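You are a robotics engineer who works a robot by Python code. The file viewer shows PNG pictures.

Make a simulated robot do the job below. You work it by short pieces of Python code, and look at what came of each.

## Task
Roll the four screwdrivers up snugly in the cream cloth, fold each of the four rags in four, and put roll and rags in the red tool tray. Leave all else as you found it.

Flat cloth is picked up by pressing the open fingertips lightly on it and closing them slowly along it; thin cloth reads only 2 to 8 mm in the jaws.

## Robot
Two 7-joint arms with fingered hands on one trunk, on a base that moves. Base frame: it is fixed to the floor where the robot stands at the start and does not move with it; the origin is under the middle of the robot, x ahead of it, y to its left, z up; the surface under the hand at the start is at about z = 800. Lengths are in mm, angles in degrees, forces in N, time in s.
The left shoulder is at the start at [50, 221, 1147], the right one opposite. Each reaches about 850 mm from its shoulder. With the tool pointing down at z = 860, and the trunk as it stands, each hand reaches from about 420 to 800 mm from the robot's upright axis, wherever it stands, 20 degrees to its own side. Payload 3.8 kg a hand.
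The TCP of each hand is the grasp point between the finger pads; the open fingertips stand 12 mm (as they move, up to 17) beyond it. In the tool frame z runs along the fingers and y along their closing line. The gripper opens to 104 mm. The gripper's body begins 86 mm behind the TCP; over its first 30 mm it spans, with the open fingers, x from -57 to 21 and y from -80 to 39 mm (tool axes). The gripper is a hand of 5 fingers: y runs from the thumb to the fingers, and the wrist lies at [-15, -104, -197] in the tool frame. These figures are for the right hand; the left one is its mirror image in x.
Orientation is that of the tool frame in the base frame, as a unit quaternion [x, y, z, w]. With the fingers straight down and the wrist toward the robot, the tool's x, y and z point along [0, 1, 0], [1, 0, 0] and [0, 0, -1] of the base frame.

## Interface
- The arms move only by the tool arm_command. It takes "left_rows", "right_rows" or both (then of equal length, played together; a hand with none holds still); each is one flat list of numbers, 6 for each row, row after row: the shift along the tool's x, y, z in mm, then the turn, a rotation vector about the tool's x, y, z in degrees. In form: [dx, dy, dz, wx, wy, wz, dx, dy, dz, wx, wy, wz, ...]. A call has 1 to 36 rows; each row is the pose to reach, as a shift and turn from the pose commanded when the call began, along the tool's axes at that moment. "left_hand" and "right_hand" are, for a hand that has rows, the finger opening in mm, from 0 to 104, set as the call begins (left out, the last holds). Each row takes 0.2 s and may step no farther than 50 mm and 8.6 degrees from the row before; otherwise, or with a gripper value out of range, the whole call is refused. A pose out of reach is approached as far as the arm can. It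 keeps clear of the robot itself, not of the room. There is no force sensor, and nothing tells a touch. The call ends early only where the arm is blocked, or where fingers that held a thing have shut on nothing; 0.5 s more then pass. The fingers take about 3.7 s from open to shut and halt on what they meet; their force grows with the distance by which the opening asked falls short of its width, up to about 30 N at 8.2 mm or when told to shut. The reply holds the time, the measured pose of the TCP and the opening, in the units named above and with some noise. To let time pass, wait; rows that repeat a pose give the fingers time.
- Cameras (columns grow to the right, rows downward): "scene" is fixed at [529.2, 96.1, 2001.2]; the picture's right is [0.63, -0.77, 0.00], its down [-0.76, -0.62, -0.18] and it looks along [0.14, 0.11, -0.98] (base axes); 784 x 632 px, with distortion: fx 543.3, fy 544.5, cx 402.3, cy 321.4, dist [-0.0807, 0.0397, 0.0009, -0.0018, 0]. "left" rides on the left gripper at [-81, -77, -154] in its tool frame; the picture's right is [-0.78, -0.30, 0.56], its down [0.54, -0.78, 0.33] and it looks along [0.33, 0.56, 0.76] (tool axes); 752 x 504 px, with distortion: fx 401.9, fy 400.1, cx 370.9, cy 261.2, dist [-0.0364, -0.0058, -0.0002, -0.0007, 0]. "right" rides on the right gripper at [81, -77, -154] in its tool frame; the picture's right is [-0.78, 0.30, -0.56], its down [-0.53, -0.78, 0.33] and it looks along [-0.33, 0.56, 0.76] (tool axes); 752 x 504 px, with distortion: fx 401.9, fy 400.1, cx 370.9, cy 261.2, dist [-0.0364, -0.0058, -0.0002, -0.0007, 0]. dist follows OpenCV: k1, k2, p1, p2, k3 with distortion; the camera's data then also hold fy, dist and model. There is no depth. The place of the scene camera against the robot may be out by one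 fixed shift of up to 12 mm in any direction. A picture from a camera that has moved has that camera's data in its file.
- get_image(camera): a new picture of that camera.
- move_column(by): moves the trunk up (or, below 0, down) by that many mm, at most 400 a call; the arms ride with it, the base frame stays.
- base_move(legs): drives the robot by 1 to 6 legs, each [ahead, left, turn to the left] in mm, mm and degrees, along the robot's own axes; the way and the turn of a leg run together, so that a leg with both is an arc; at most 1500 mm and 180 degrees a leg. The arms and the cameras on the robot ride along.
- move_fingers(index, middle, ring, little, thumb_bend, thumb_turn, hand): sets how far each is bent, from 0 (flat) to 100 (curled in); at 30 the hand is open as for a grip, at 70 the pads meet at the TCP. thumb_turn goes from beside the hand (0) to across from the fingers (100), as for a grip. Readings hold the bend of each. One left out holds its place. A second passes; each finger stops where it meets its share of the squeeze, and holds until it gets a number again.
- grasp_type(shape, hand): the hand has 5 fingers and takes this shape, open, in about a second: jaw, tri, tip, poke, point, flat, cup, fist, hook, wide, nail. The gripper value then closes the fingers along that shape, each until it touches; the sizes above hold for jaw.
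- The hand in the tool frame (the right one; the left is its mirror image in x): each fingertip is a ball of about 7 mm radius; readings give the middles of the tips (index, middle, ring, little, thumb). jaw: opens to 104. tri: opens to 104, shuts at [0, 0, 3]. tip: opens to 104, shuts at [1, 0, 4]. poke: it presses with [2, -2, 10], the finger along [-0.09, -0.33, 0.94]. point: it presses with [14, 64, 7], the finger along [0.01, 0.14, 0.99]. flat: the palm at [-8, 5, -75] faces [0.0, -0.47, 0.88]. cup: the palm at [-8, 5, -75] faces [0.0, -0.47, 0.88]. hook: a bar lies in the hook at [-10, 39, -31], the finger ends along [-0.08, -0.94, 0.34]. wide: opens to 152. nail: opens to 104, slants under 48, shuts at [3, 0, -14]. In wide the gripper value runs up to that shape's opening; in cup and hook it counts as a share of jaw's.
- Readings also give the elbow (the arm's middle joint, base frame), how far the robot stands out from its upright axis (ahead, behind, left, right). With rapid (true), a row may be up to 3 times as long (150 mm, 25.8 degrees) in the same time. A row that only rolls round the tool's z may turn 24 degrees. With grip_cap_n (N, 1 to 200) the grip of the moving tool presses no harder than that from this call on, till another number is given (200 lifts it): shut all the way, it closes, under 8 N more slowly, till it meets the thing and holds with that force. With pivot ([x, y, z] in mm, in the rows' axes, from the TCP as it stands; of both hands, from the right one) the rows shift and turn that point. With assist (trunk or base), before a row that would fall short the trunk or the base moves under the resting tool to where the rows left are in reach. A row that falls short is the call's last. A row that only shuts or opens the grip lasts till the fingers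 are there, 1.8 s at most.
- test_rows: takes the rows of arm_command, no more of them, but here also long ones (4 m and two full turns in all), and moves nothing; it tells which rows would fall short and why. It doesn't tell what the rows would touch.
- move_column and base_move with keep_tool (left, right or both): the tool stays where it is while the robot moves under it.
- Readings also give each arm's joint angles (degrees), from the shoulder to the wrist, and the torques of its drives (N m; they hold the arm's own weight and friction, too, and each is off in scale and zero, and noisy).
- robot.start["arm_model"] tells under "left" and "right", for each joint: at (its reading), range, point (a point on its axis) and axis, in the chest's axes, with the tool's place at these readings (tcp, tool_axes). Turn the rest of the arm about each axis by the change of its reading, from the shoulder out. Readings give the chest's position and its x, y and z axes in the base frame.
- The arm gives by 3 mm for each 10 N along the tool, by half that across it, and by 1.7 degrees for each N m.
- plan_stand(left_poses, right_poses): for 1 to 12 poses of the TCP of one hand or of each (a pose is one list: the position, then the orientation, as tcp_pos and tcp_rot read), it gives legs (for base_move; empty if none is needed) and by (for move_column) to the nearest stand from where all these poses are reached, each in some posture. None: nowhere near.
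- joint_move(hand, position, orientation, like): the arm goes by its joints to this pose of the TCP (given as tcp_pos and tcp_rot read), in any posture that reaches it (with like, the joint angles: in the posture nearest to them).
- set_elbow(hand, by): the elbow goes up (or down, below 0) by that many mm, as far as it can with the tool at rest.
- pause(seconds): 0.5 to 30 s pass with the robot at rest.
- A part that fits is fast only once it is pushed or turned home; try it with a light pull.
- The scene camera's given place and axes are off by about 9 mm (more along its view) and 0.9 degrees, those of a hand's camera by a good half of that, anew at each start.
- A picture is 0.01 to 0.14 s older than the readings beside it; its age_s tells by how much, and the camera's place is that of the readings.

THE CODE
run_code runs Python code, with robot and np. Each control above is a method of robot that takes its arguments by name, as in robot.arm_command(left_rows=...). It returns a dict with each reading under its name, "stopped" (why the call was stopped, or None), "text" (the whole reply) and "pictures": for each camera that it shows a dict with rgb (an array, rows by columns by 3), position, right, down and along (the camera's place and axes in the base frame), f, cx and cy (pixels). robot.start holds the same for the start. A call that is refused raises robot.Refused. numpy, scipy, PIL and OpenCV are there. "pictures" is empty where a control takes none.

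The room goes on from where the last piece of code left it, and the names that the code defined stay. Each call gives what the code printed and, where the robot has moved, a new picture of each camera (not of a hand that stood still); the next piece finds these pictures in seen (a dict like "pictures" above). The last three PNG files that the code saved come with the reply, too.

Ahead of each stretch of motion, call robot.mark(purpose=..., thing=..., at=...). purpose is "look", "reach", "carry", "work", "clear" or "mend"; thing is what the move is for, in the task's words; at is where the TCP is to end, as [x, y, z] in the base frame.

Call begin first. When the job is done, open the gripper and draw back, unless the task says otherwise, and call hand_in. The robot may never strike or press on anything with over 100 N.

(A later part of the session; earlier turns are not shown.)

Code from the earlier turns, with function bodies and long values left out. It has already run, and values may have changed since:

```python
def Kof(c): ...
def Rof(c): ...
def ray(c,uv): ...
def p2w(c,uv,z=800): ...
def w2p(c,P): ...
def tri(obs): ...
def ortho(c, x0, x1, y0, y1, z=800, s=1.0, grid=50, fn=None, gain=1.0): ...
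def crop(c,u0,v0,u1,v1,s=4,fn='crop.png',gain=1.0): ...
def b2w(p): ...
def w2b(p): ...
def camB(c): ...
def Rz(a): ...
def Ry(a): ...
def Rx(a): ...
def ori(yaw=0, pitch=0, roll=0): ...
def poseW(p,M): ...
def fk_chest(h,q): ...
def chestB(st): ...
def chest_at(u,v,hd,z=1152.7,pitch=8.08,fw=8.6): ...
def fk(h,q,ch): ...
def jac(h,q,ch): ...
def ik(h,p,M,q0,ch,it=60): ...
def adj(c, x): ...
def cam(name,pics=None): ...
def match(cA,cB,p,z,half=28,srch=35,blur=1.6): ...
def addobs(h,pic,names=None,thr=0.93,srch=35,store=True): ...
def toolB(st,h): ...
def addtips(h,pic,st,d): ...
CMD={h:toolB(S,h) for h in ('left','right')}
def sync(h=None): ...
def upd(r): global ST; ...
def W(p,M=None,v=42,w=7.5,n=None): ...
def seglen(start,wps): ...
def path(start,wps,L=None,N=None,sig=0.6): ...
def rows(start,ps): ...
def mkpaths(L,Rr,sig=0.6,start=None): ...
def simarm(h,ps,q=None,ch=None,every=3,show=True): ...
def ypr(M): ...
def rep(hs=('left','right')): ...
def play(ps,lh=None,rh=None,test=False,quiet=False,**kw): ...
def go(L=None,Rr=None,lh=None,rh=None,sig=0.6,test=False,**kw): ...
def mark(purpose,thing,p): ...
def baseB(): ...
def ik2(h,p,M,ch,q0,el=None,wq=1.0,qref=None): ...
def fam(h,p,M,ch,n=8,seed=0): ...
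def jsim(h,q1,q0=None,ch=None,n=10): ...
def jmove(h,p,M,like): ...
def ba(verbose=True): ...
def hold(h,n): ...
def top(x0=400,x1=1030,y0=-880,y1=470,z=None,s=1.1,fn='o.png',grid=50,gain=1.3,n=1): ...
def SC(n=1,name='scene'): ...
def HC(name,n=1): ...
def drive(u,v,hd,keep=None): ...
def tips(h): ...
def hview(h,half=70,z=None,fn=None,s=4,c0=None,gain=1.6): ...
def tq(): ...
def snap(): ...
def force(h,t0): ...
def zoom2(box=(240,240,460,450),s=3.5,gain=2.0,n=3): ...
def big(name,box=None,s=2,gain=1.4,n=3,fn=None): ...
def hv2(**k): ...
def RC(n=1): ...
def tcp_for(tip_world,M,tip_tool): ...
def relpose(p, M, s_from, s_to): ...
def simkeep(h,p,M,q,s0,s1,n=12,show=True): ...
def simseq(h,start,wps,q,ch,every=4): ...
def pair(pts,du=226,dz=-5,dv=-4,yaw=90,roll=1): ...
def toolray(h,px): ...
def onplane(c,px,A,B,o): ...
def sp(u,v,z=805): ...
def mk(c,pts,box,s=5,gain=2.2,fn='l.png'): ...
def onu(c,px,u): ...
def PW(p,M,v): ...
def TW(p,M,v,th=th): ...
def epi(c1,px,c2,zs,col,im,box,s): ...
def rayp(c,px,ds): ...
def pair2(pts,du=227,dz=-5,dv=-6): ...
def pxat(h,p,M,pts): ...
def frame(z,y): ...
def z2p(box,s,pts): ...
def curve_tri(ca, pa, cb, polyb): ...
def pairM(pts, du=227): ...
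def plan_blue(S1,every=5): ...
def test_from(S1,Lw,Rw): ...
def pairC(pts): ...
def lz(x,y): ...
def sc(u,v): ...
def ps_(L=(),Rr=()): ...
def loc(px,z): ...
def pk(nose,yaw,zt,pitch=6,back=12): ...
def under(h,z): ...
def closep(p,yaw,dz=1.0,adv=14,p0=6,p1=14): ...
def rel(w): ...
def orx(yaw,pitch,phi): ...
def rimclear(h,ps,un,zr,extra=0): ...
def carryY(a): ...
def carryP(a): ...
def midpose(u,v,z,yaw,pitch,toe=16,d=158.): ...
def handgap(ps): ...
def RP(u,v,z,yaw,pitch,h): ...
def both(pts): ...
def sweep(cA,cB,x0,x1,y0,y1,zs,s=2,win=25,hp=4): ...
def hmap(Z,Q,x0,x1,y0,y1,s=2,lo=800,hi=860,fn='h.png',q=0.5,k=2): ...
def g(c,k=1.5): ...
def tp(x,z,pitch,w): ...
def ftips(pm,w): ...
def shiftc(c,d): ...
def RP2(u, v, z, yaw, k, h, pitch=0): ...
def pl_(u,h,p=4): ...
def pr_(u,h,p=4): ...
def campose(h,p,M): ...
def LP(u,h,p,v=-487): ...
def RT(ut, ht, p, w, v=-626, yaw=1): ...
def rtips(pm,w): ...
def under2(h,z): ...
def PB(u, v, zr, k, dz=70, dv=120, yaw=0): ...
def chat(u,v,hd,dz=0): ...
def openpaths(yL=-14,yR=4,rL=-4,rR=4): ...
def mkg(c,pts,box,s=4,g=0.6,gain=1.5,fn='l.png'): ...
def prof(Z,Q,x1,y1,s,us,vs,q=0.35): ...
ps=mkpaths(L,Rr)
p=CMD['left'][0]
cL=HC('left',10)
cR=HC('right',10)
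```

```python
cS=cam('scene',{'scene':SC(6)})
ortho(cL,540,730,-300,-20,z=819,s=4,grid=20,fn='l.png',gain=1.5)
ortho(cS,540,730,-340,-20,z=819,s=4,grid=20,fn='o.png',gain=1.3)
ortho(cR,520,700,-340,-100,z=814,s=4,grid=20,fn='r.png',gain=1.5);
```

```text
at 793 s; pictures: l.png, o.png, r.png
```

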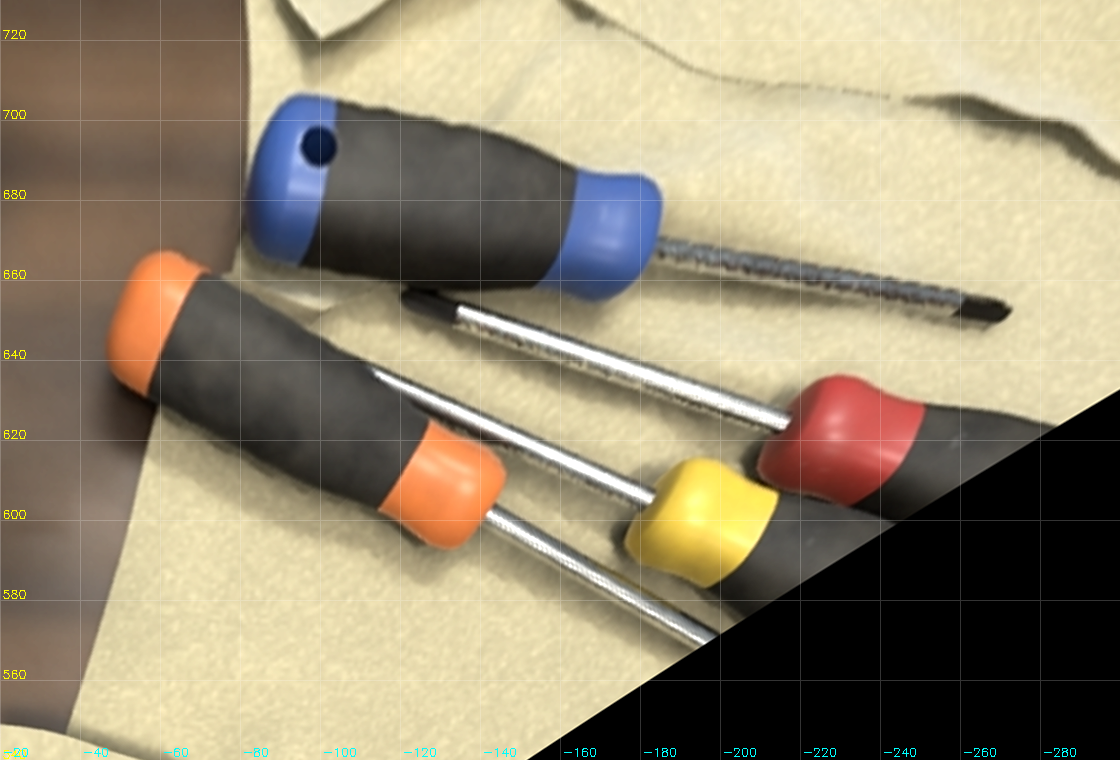

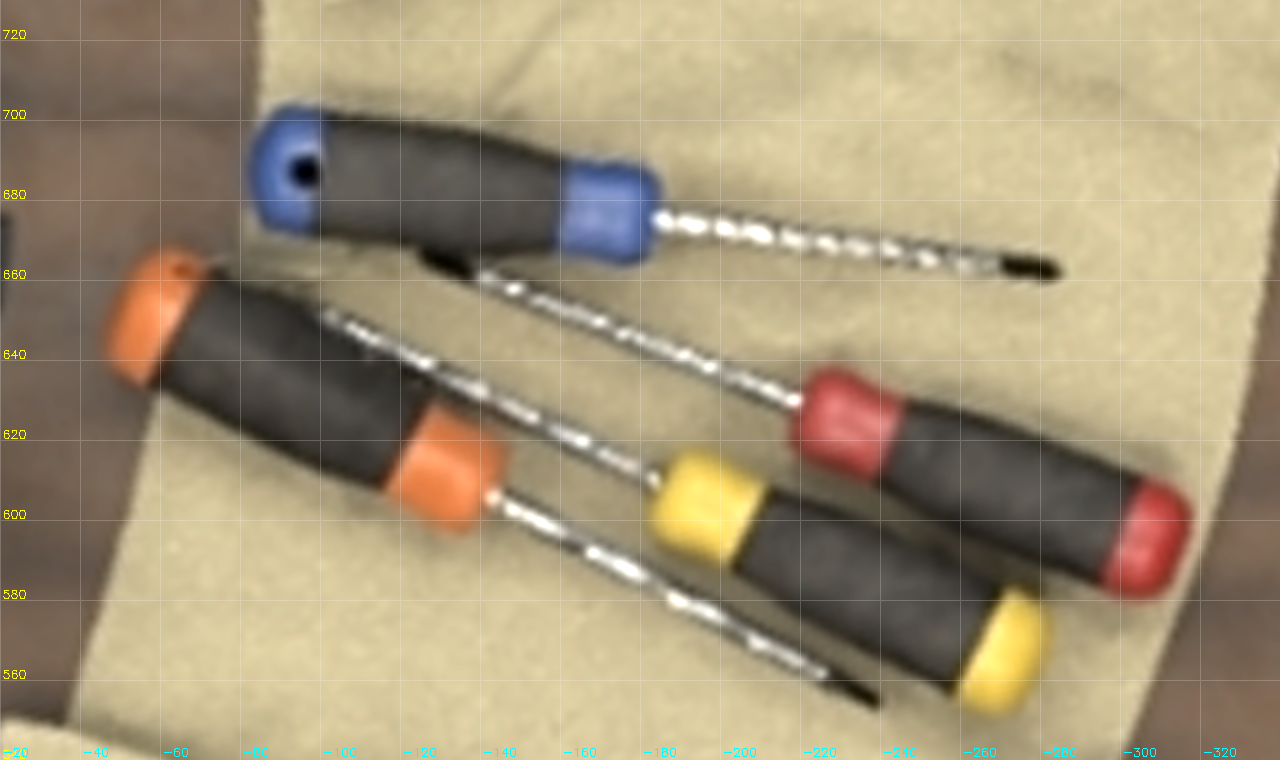

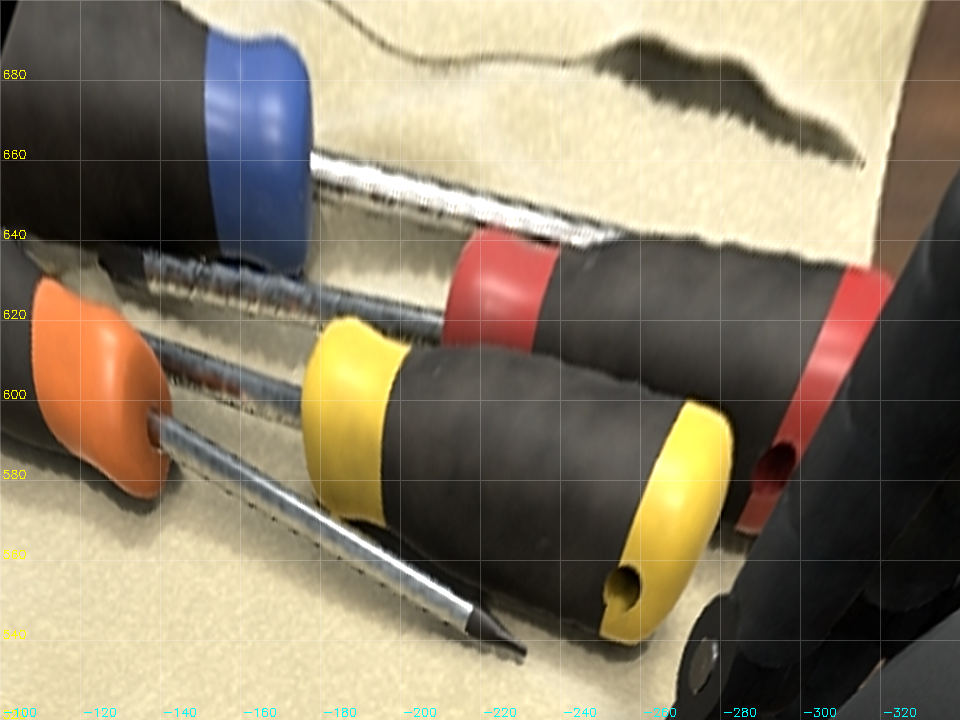

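```python
mark('mend','orange screwdriver',[626,-100,850])
r=upd(robot.grasp_type(shape='jaw',hand='left'))
MO=ori(-27.5,2,-10); MRd=ori(-20,0,8)
pRd=tcp_for([567,-294,846],MRd,[0,-32,2.2])
pR0=CMD['right'][0]
L=[W([620,-25,898],ori(-19,5,-5),n=2),W([620,-45,892],ori(-22,4,-7),n=2),W([625,-90,875],ori(-26,2,-10)),W([626,-100,852],MO,v=18)]
Rr=[W(pR0+[-1,0,2],None,n=2),W(pR0+[-2,-2,22],None,n=2),W([560,-295,868],ori(-14,5,7)),W(pRd,MRd)]
ps=mkpaths(L,Rr); print(handgap(ps),pRd); play(ps,lh=42,rh=50,grip_cap_n=14)
cL=HC('left',4); mkg(cL,[],(260,100,752,504),s=2.2,gain=1.2,g=0.8,fn='l.png');
cR=HC('right',4); mkg(cR,[],(0,120,460,504),s=2.4,gain=1.2,g=0.8,fn='r.png');
```

```text
[172. 171. 168. 162. 144. 109.  80.  71.  73.] [ 597.  -305.2  848.2]
left p [ 625.9 -100.6  851.1] dev [-0.1 -0.6 -0.9] ypr [-27.4   2.2  -9.9] w 42.5 elb [ 371.  259. 1119.] q [ 64.  55. -84. 108.  47. -41.  48.]
right p [ 597.2 -305.   848.9] dev [0.2 0.2 0.7] ypr [-19.9  -0.    8.2] w 49.8 elb [ 216. -476.  950.] q [ 21.  20. -34. 110.   2. -82.  54.]
t 796.5 base [ 117.2 -157.3] -7.0 chest [ 111.  -157.  1214.2] stopped None
at 796 s; pictures: scene, right, left, l.png, r.png
```

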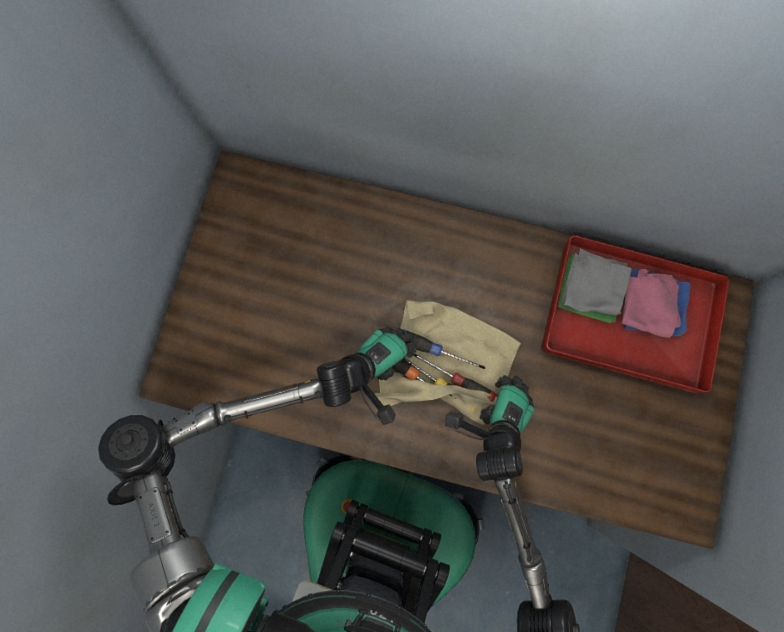

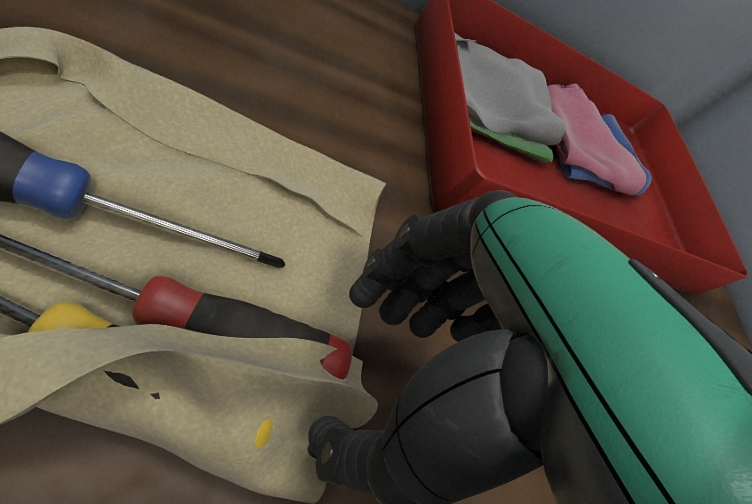

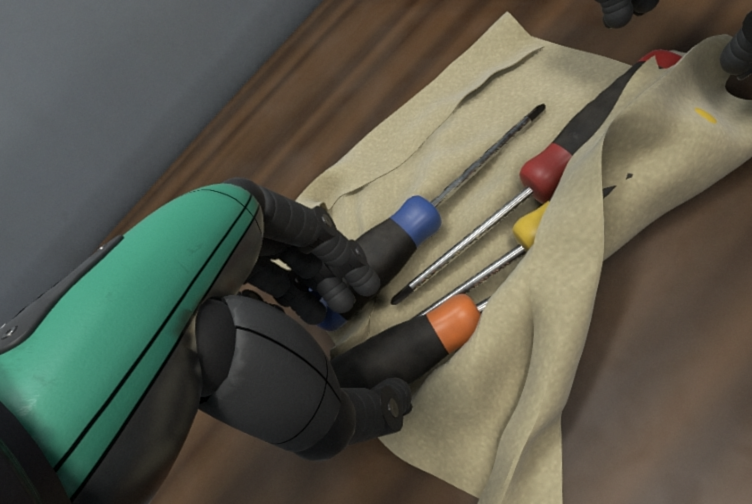

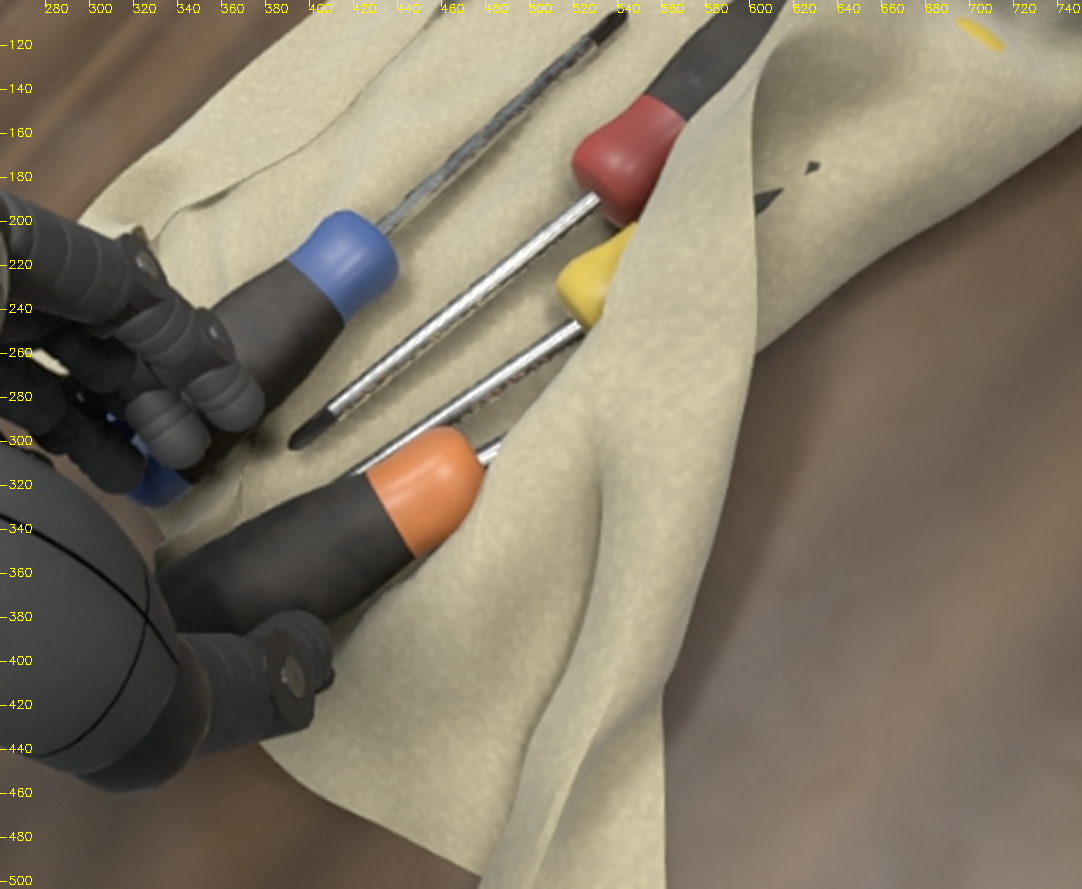

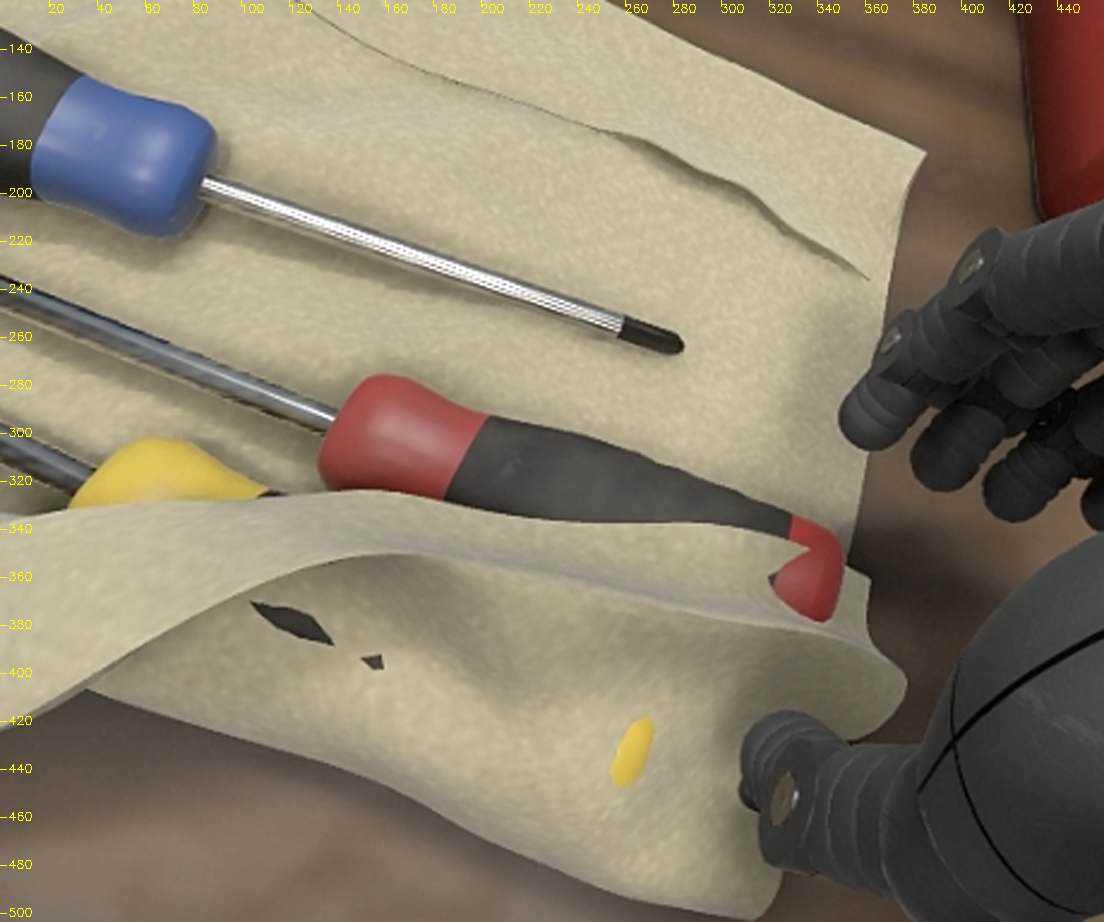

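```python
top(440,840,-380,-0,z=820,s=2.8,fn='o.png',gain=1.3,n=4,grid=20);
```

```text
at 796 s; pictures: o.png
```

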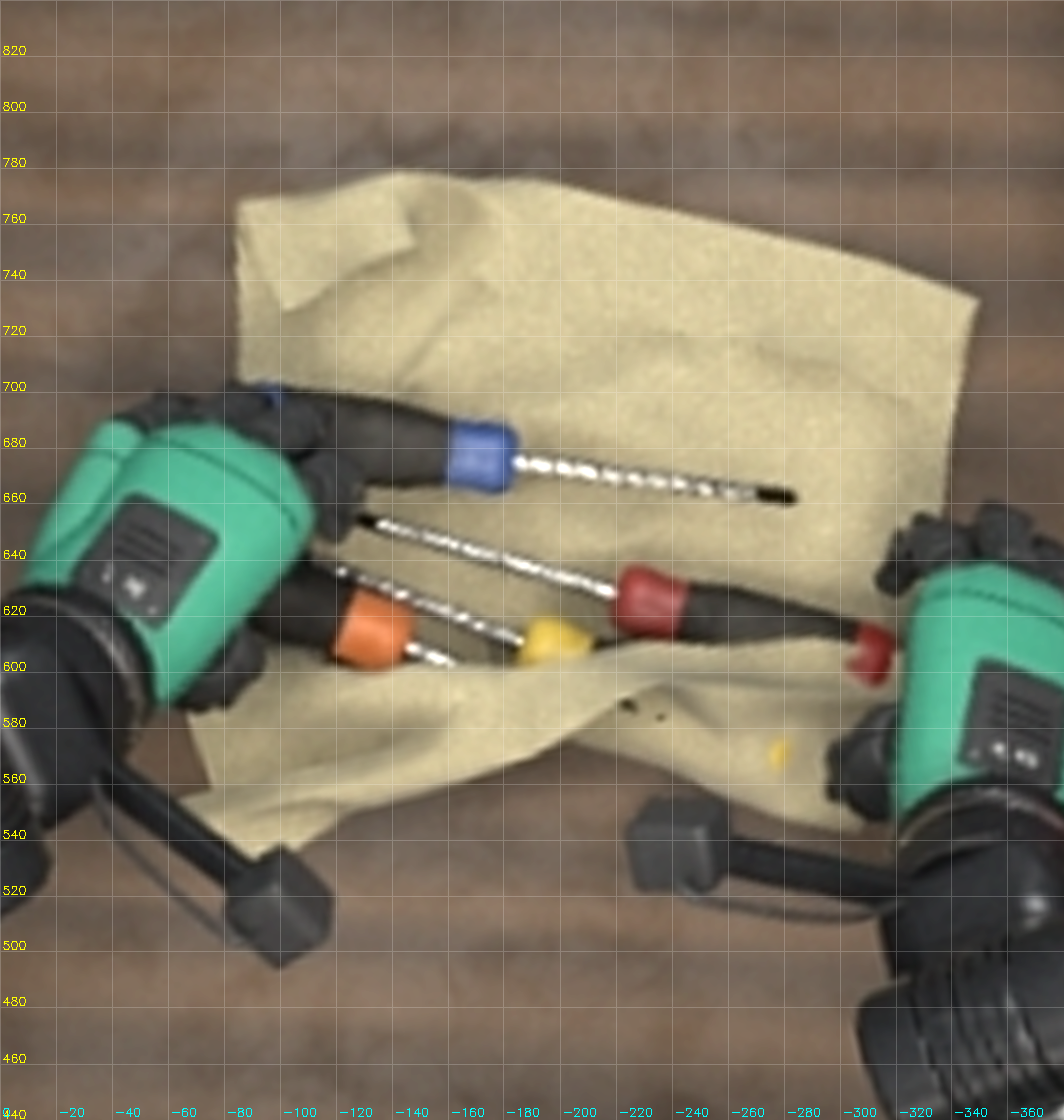

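```python
cRa=HC('right',6)
mark('mend','cream cloth',[596,-278,838])
ps=mkpaths(None,[W([594,-282,862],MRd,v=20)]); print(handgap(ps)); play(ps,rh=34)
cRb=HC('right',6)
zs=np.arange(790,866,1.0)
Z,Q=sweep(cRa,cRb,530,680,-335,-170,zs,s=3,win=21); hmap(Z,Q,530,680,-335,-170,s=3,lo=795,hi=855,fn='h2.png',q=0.35)
prof(Z,Q,680,-170,3,range(650,540,-5),range(-200,-320,-10))
mkg(cRb,[],(0,200,460,504),s=2.6,gain=1.3,g=0.9,fn='r.png');
```

```text
[67. 57. 50.]
right p [ 594.2 -281.6  862.5] dev [0.2 0.4 0.5] ypr [-19.9   0.    8.1] w 32.8 elb [ 224. -463.  948.] q [ 22.  17. -36. 111.   0. -86.  55.]
t 797.5 base [ 117.3 -157.3] -7.0 chest [ 111.4 -157.  1214.2] stopped None
      -200  -210  -220  -230  -240  -250  -260  -270  -280  -290  -300  -310
650   851   828   845   806   807   804   804   804   807   808     .   858
645   805   838   807   807   806   804   805   806   807   809     .     .
640   807   808   809   808   806   795   805   806   806   808     .     .
635   856   856   816   850   810   798   807   803   807   805     .     .
630   815   865   819   806   822   801   798   793   809   804   798   791
625   822   823   821   826   826   813   810   805   799   793   809   804
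620   824   822   797   833   827   826   791   794   799   801   790   814
615   832   826   814   830   829   809   809   813   818   832   792   814
610   821   820   830   831   828   826   827   834   836   840   837     .
605   824   830   833   821   844   844   847   827   826   839   833     .
600   836   832   836   838   835   862   835   839   856   837   836   833
595   839   845   852   855   852   852   842   859   840   839   837   832
590   846   853   860   854   861   851   856   851   847   843   837   803
585   849   859   835   861   861   860   857   858   854   846   842   837
580   855   832   835   835   840   856   853   865   865   860   848   833
575   852   825   831   835   839   846   845     .     .     .     .     .
570   810   809   827   832   836   842   844     .     .   830     .     .
565   814   810   812   811   833   838   841     .     .     .     .     .
560     .   846   816   812   812   833   838   834   790     .     .     .
555   820     .   810   827   812   813   833   832     .     .   824     .
550   808     .   798   804   811   812   814   826   824     .     .     .
545     .     .     .   791   793   795   814   815   815   821   823   859
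at 797 s; pictures: scene, right, h2.png, r.png
```

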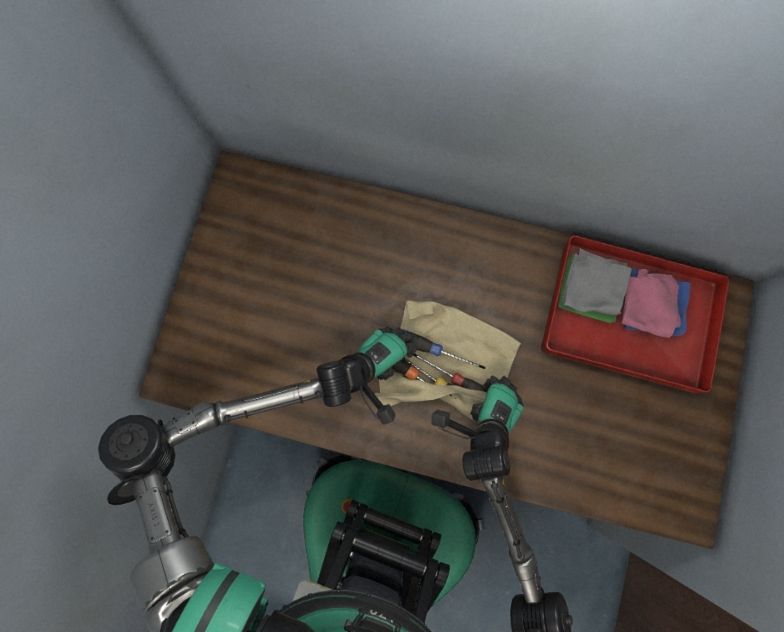

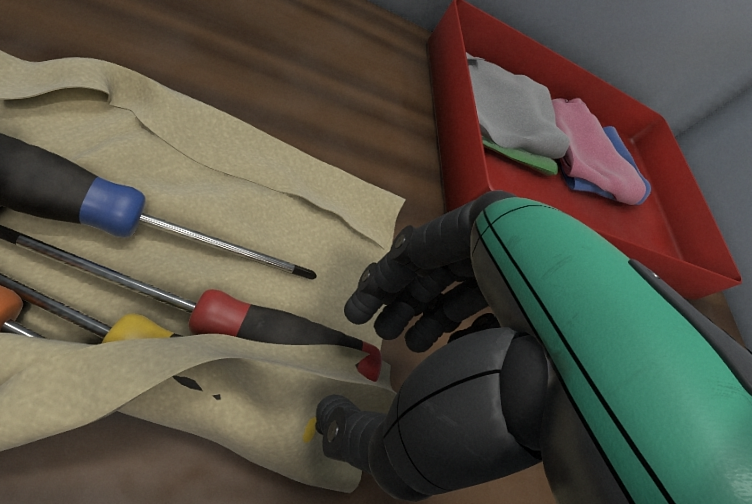

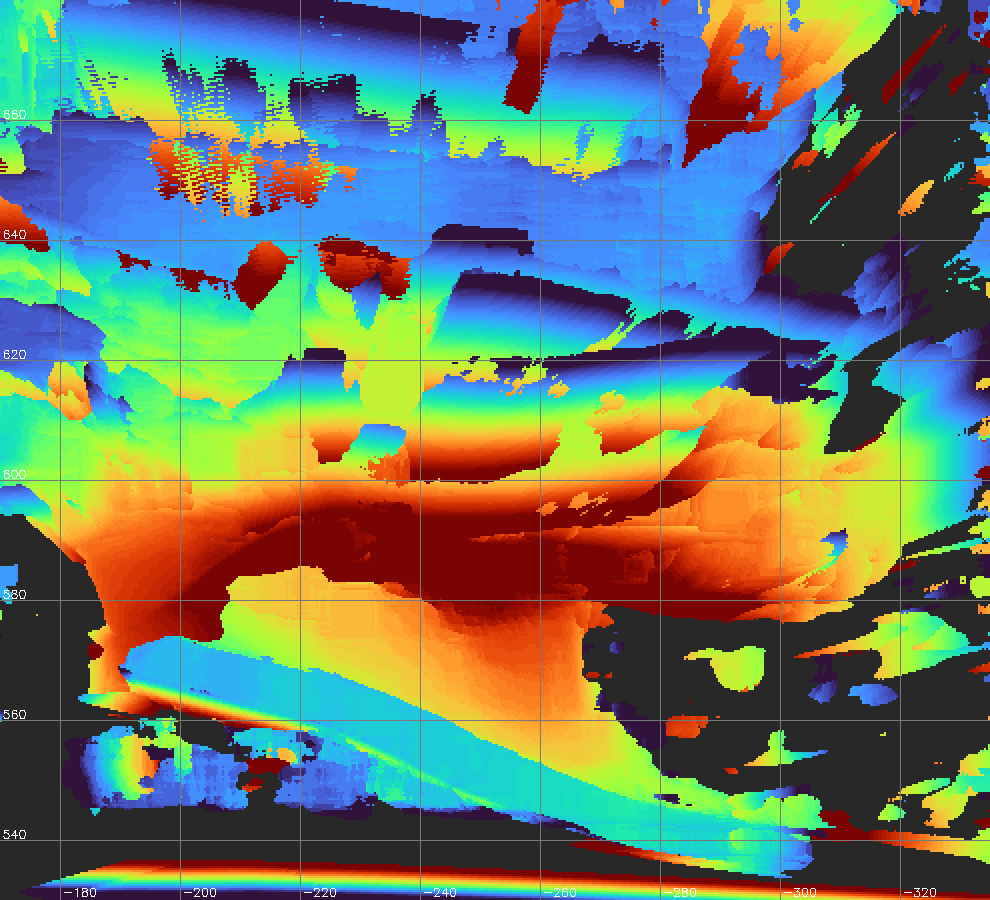

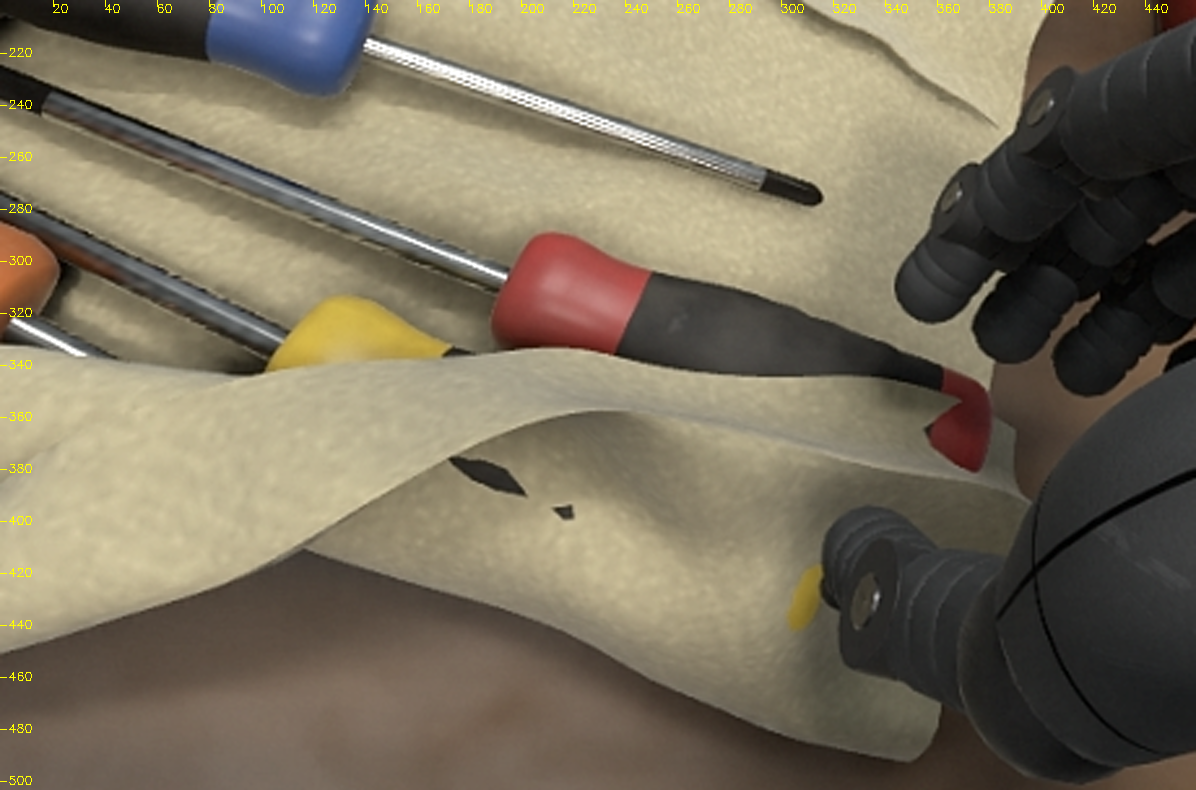

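```python
MR=ori(-6,2,5)
ps=mkpaths(None,[W([592,-266,866],ori(-11,1,6),v=18),W([590,-260,845],MR,v=11)]); print(handgap(ps)); 
t0=snap(); play(ps,rh=34)
print(force('right',t0),tips('right').round())
go(Rr=[W([590,-260,844],MR,n=3),W([590,-260,843],MR,n=3)],rh=0,grip_cap_n=20)
go(Rr=[W([582,-260,862],ori(-6,6,5),v=14),W([550,-260,866],ori(-6,12,5),v=20)])
cR=HC('right',4); mkg(cR,[],(0,60,460,504),s=2.2,gain=1.3,g=0.9,fn='r.png');
```

```text
[45. 39. 37. 36. 37.]
right p [ 589.8 -259.9  845.2] dev [-0.2  0.1  0.2] ypr [-5.9  1.9  4.9] w 33.8 elb [ 223. -473.  951.] q [ 23.  19. -40. 110.   4. -79.  46.]
t 798.8 base [ 117.3 -157.3] -7.0 chest [ 111.4 -156.9 1214.1] stopped None
[-0.   0.2 -0.9] [[ 614. -256.  842.]
 [ 613. -274.  841.]
 [ 612. -290.  844.]
 [ 611. -306.  855.]
 [ 565. -257.  841.]]
right p [ 590.2 -259.7  843.5] dev [0.2 0.3 0.5] ypr [-6.   1.9  5. ] w 0.0 elb [ 223. -473.  951.] q [ 23.  19. -40. 110.   4. -78.  46.]
t 802.0 base [ 117.3 -157.3] -7.0 chest [ 111.1 -157.  1214.2] stopped None
right p [ 550.  -258.8  866.7] dev [0.  1.2 0.7] ypr [-5.7 12.   4.9] w 0.0 elb [ 177. -498.  948.] q [ 14.  26. -44. 123.  -8. -75.  52.]
t 803.5 base [ 117.3 -157.2] -7.0 chest [ 111.3 -156.8 1214.5] stopped None
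at 804 s; pictures: scene, right, r.png
```

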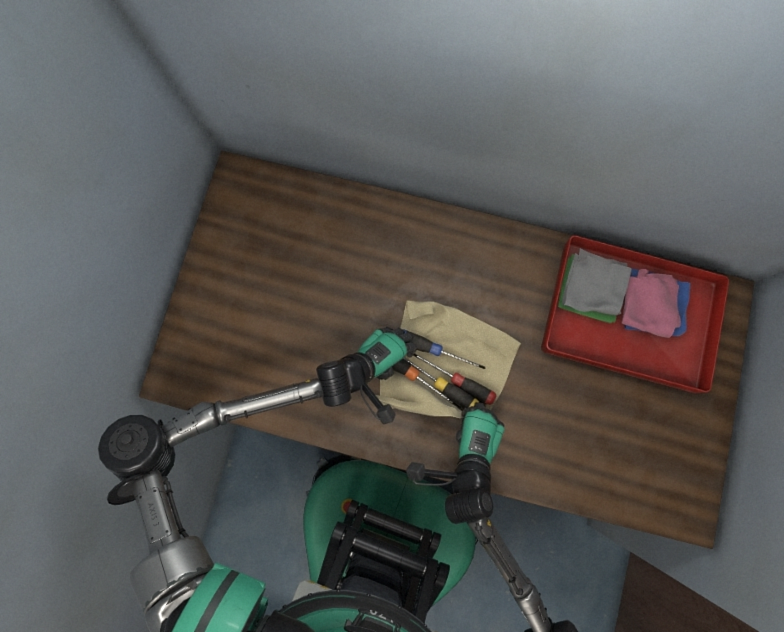

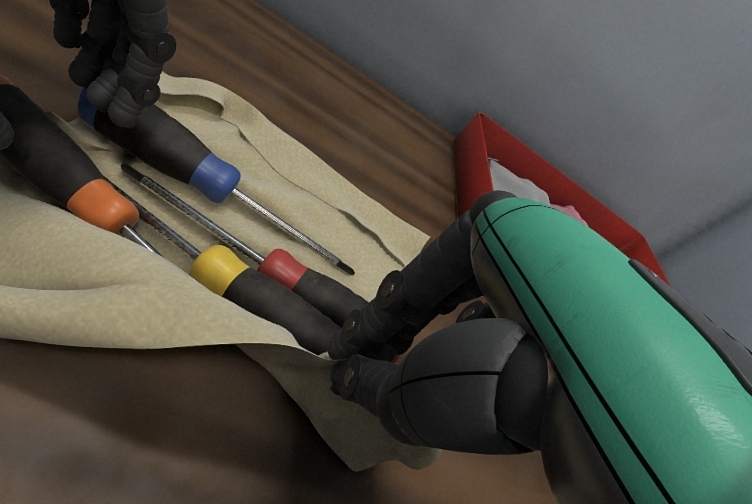

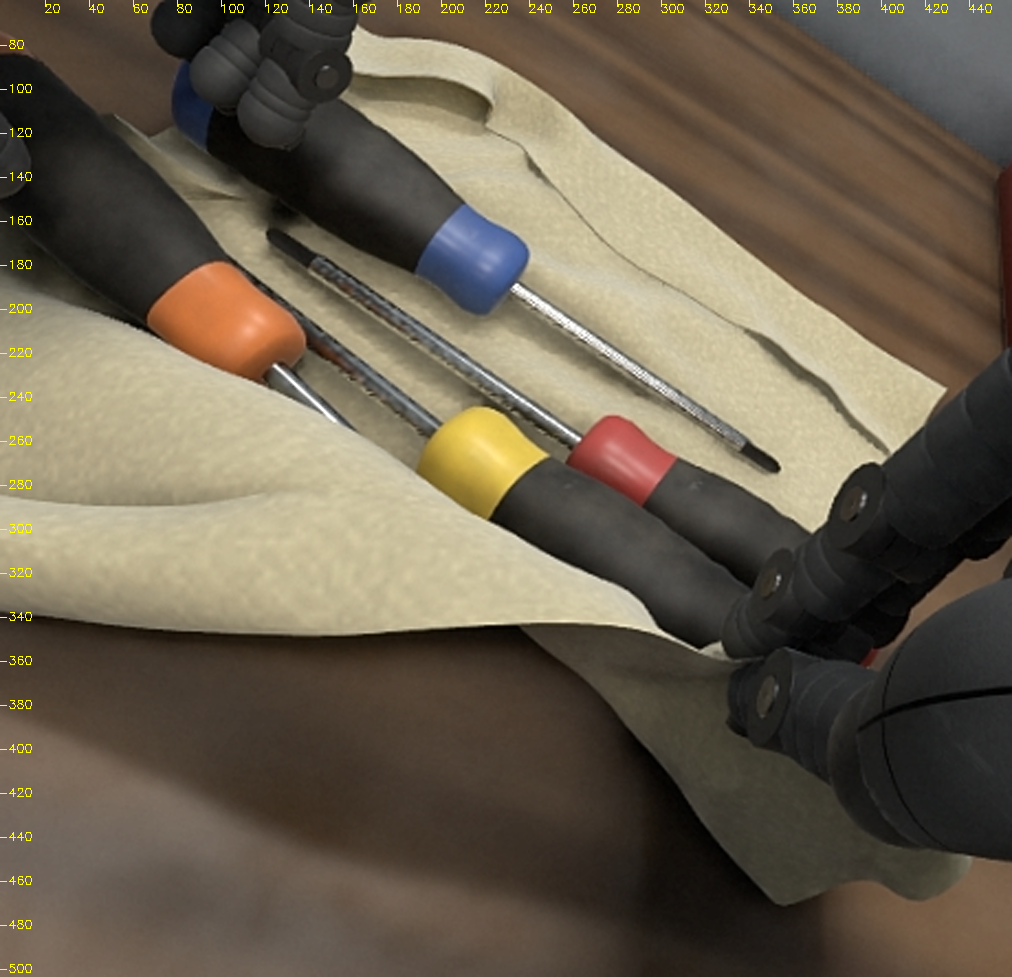

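```python
go(Rr=[W([515,-252,850],ori(-6,18,5),v=22),W([484,-244,820],ori(-6,22,5),v=18)])
top(440,840,-380,-0,z=810,s=2.8,fn='o.png',gain=1.3,n=4,grid=20);
cR=HC('right',4); mkg(cR,[],(0,0,460,440),s=2.2,gain=1.3,g=0.9,fn='r.png');
big('left',s=1.4,gain=1.5)
```

```text
right p [ 483.8 -242.9  820.2] dev [-0.2  1.1  0.2] ypr [-5.8 22.1  5. ] w 0.0 elb [ 100. -510.  949.] q [ -1.  31. -52. 126. -36. -63.  68.]
t 805.1 base [ 117.3 -157.2] -7.0 chest [ 111.2 -156.9 1214.7] stopped None
at 805 s; pictures: scene, right, o.png, r.png, left.png
```

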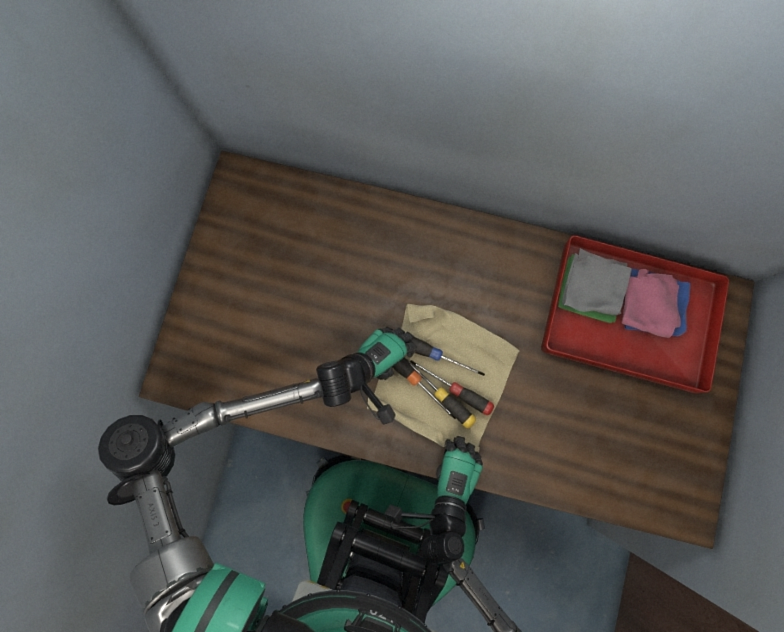

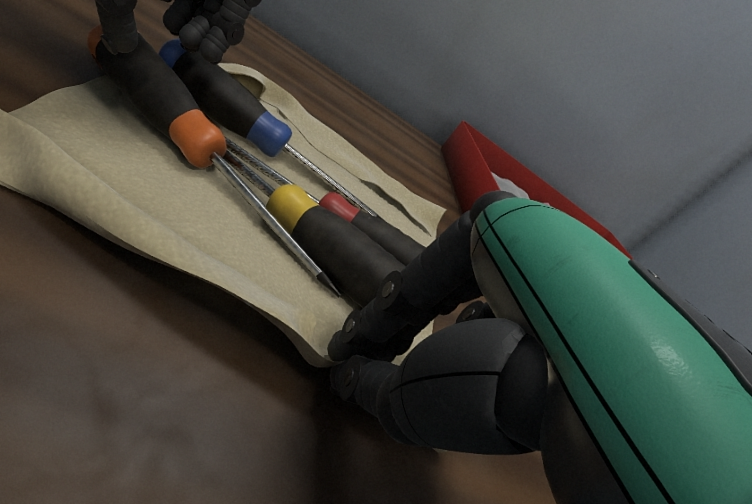

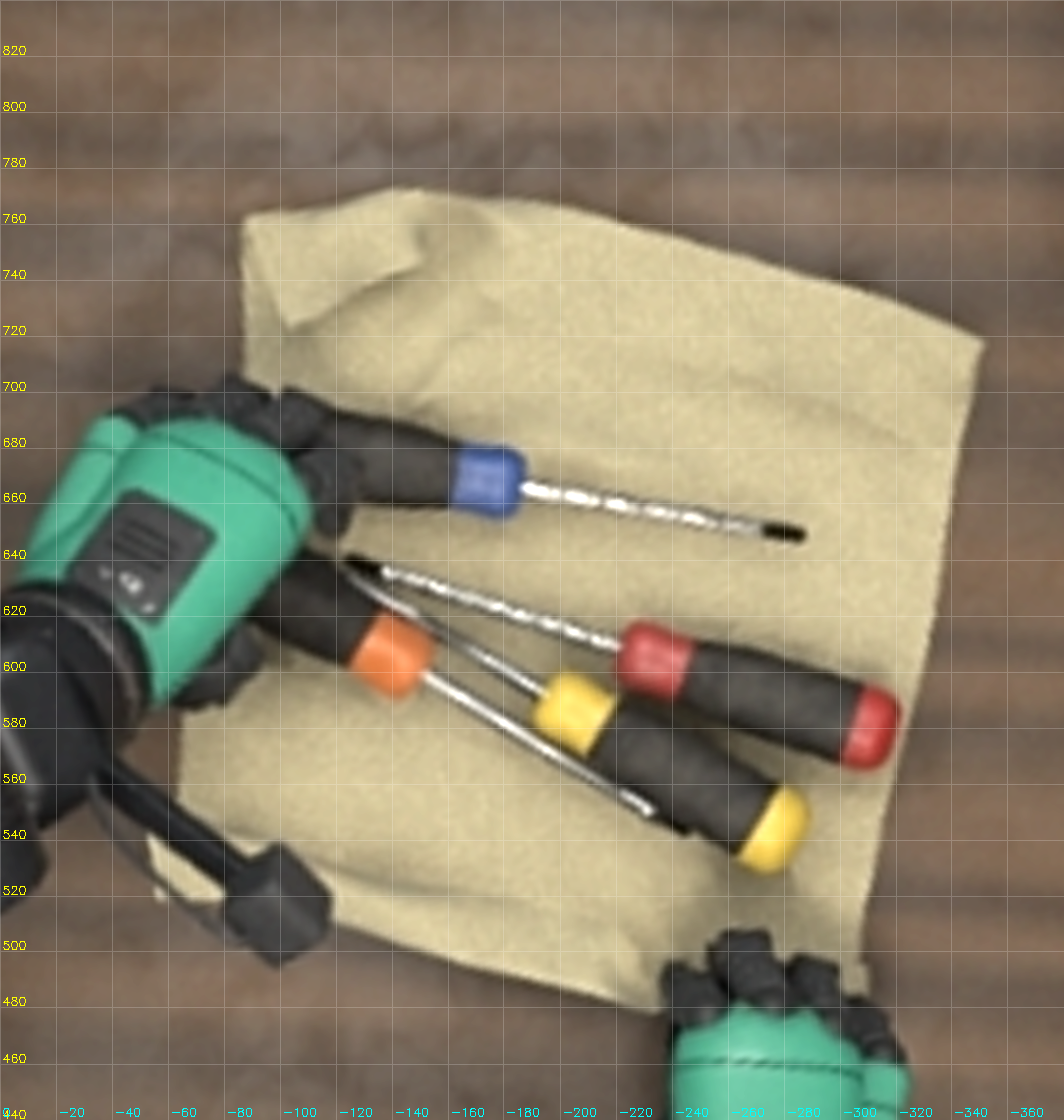

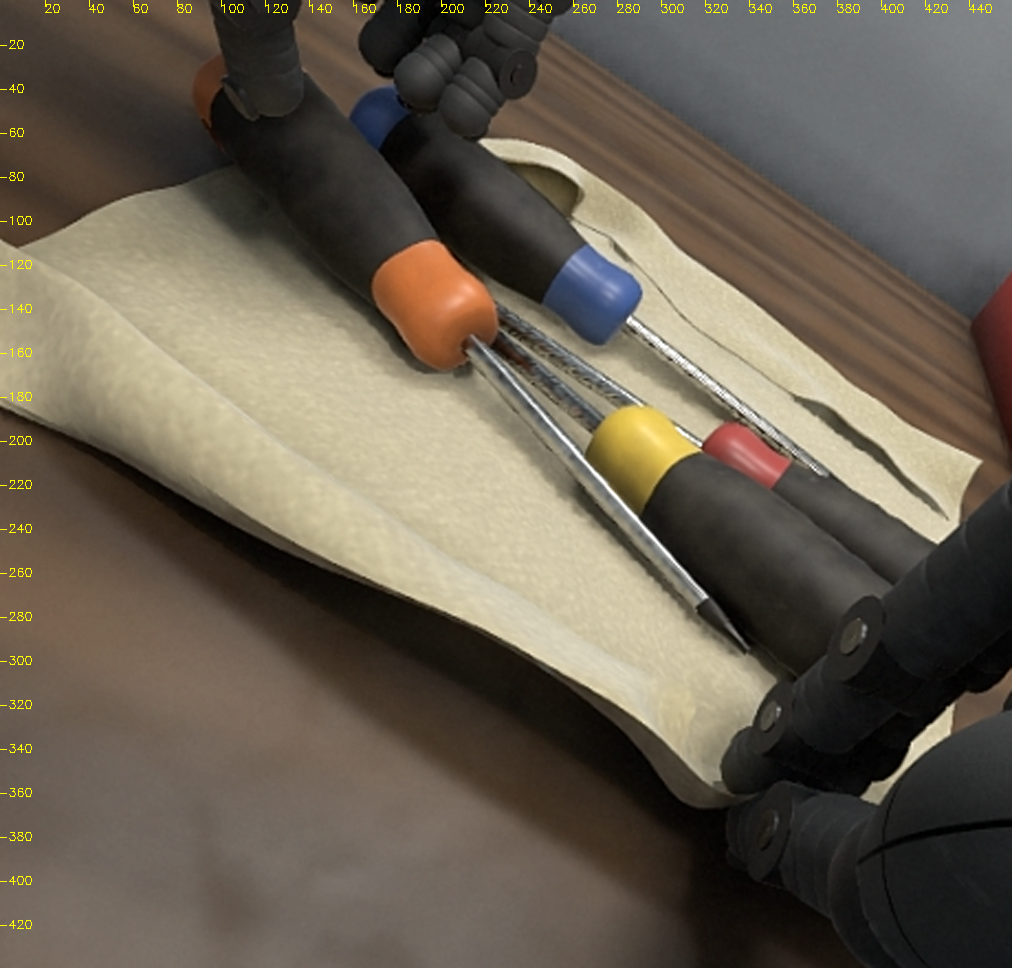

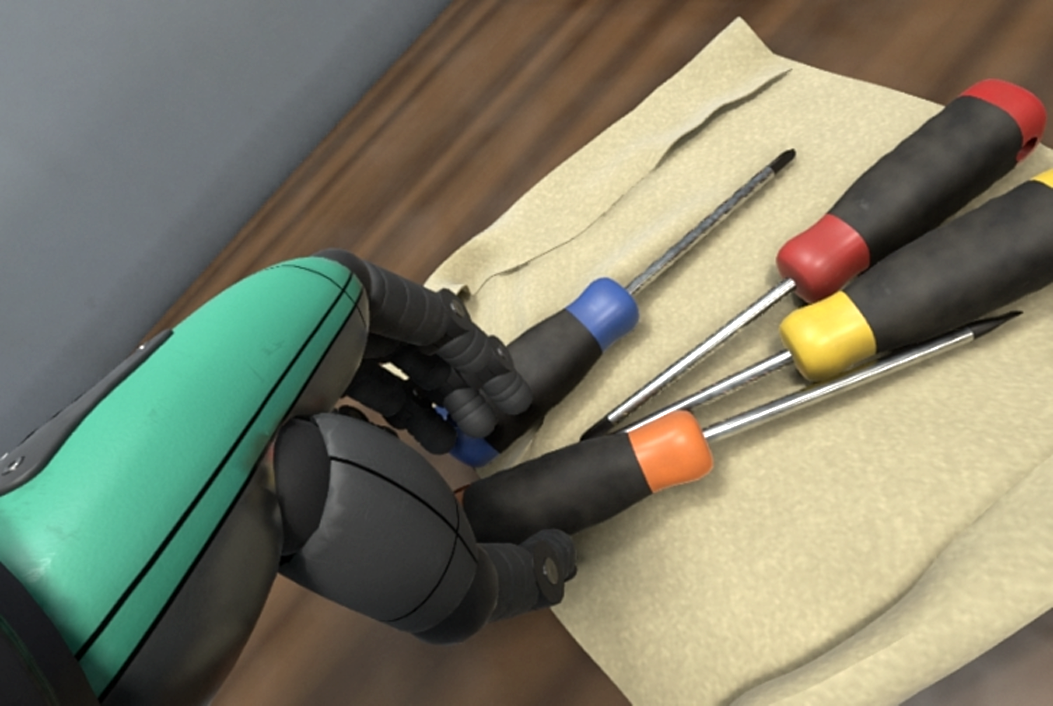

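```python
cL=HC('left',4); cS=cam('scene',{'scene':SC(4)})
ortho(cL,520,710,-340,-40,z=819,s=4,grid=20,fn='l.png',gain=1.5)
ortho(cS,520,710,-340,-40,z=819,s=4,grid=20,fn='o.png',gain=1.3);
```

```text
at 805 s; pictures: l.png, o.png
```

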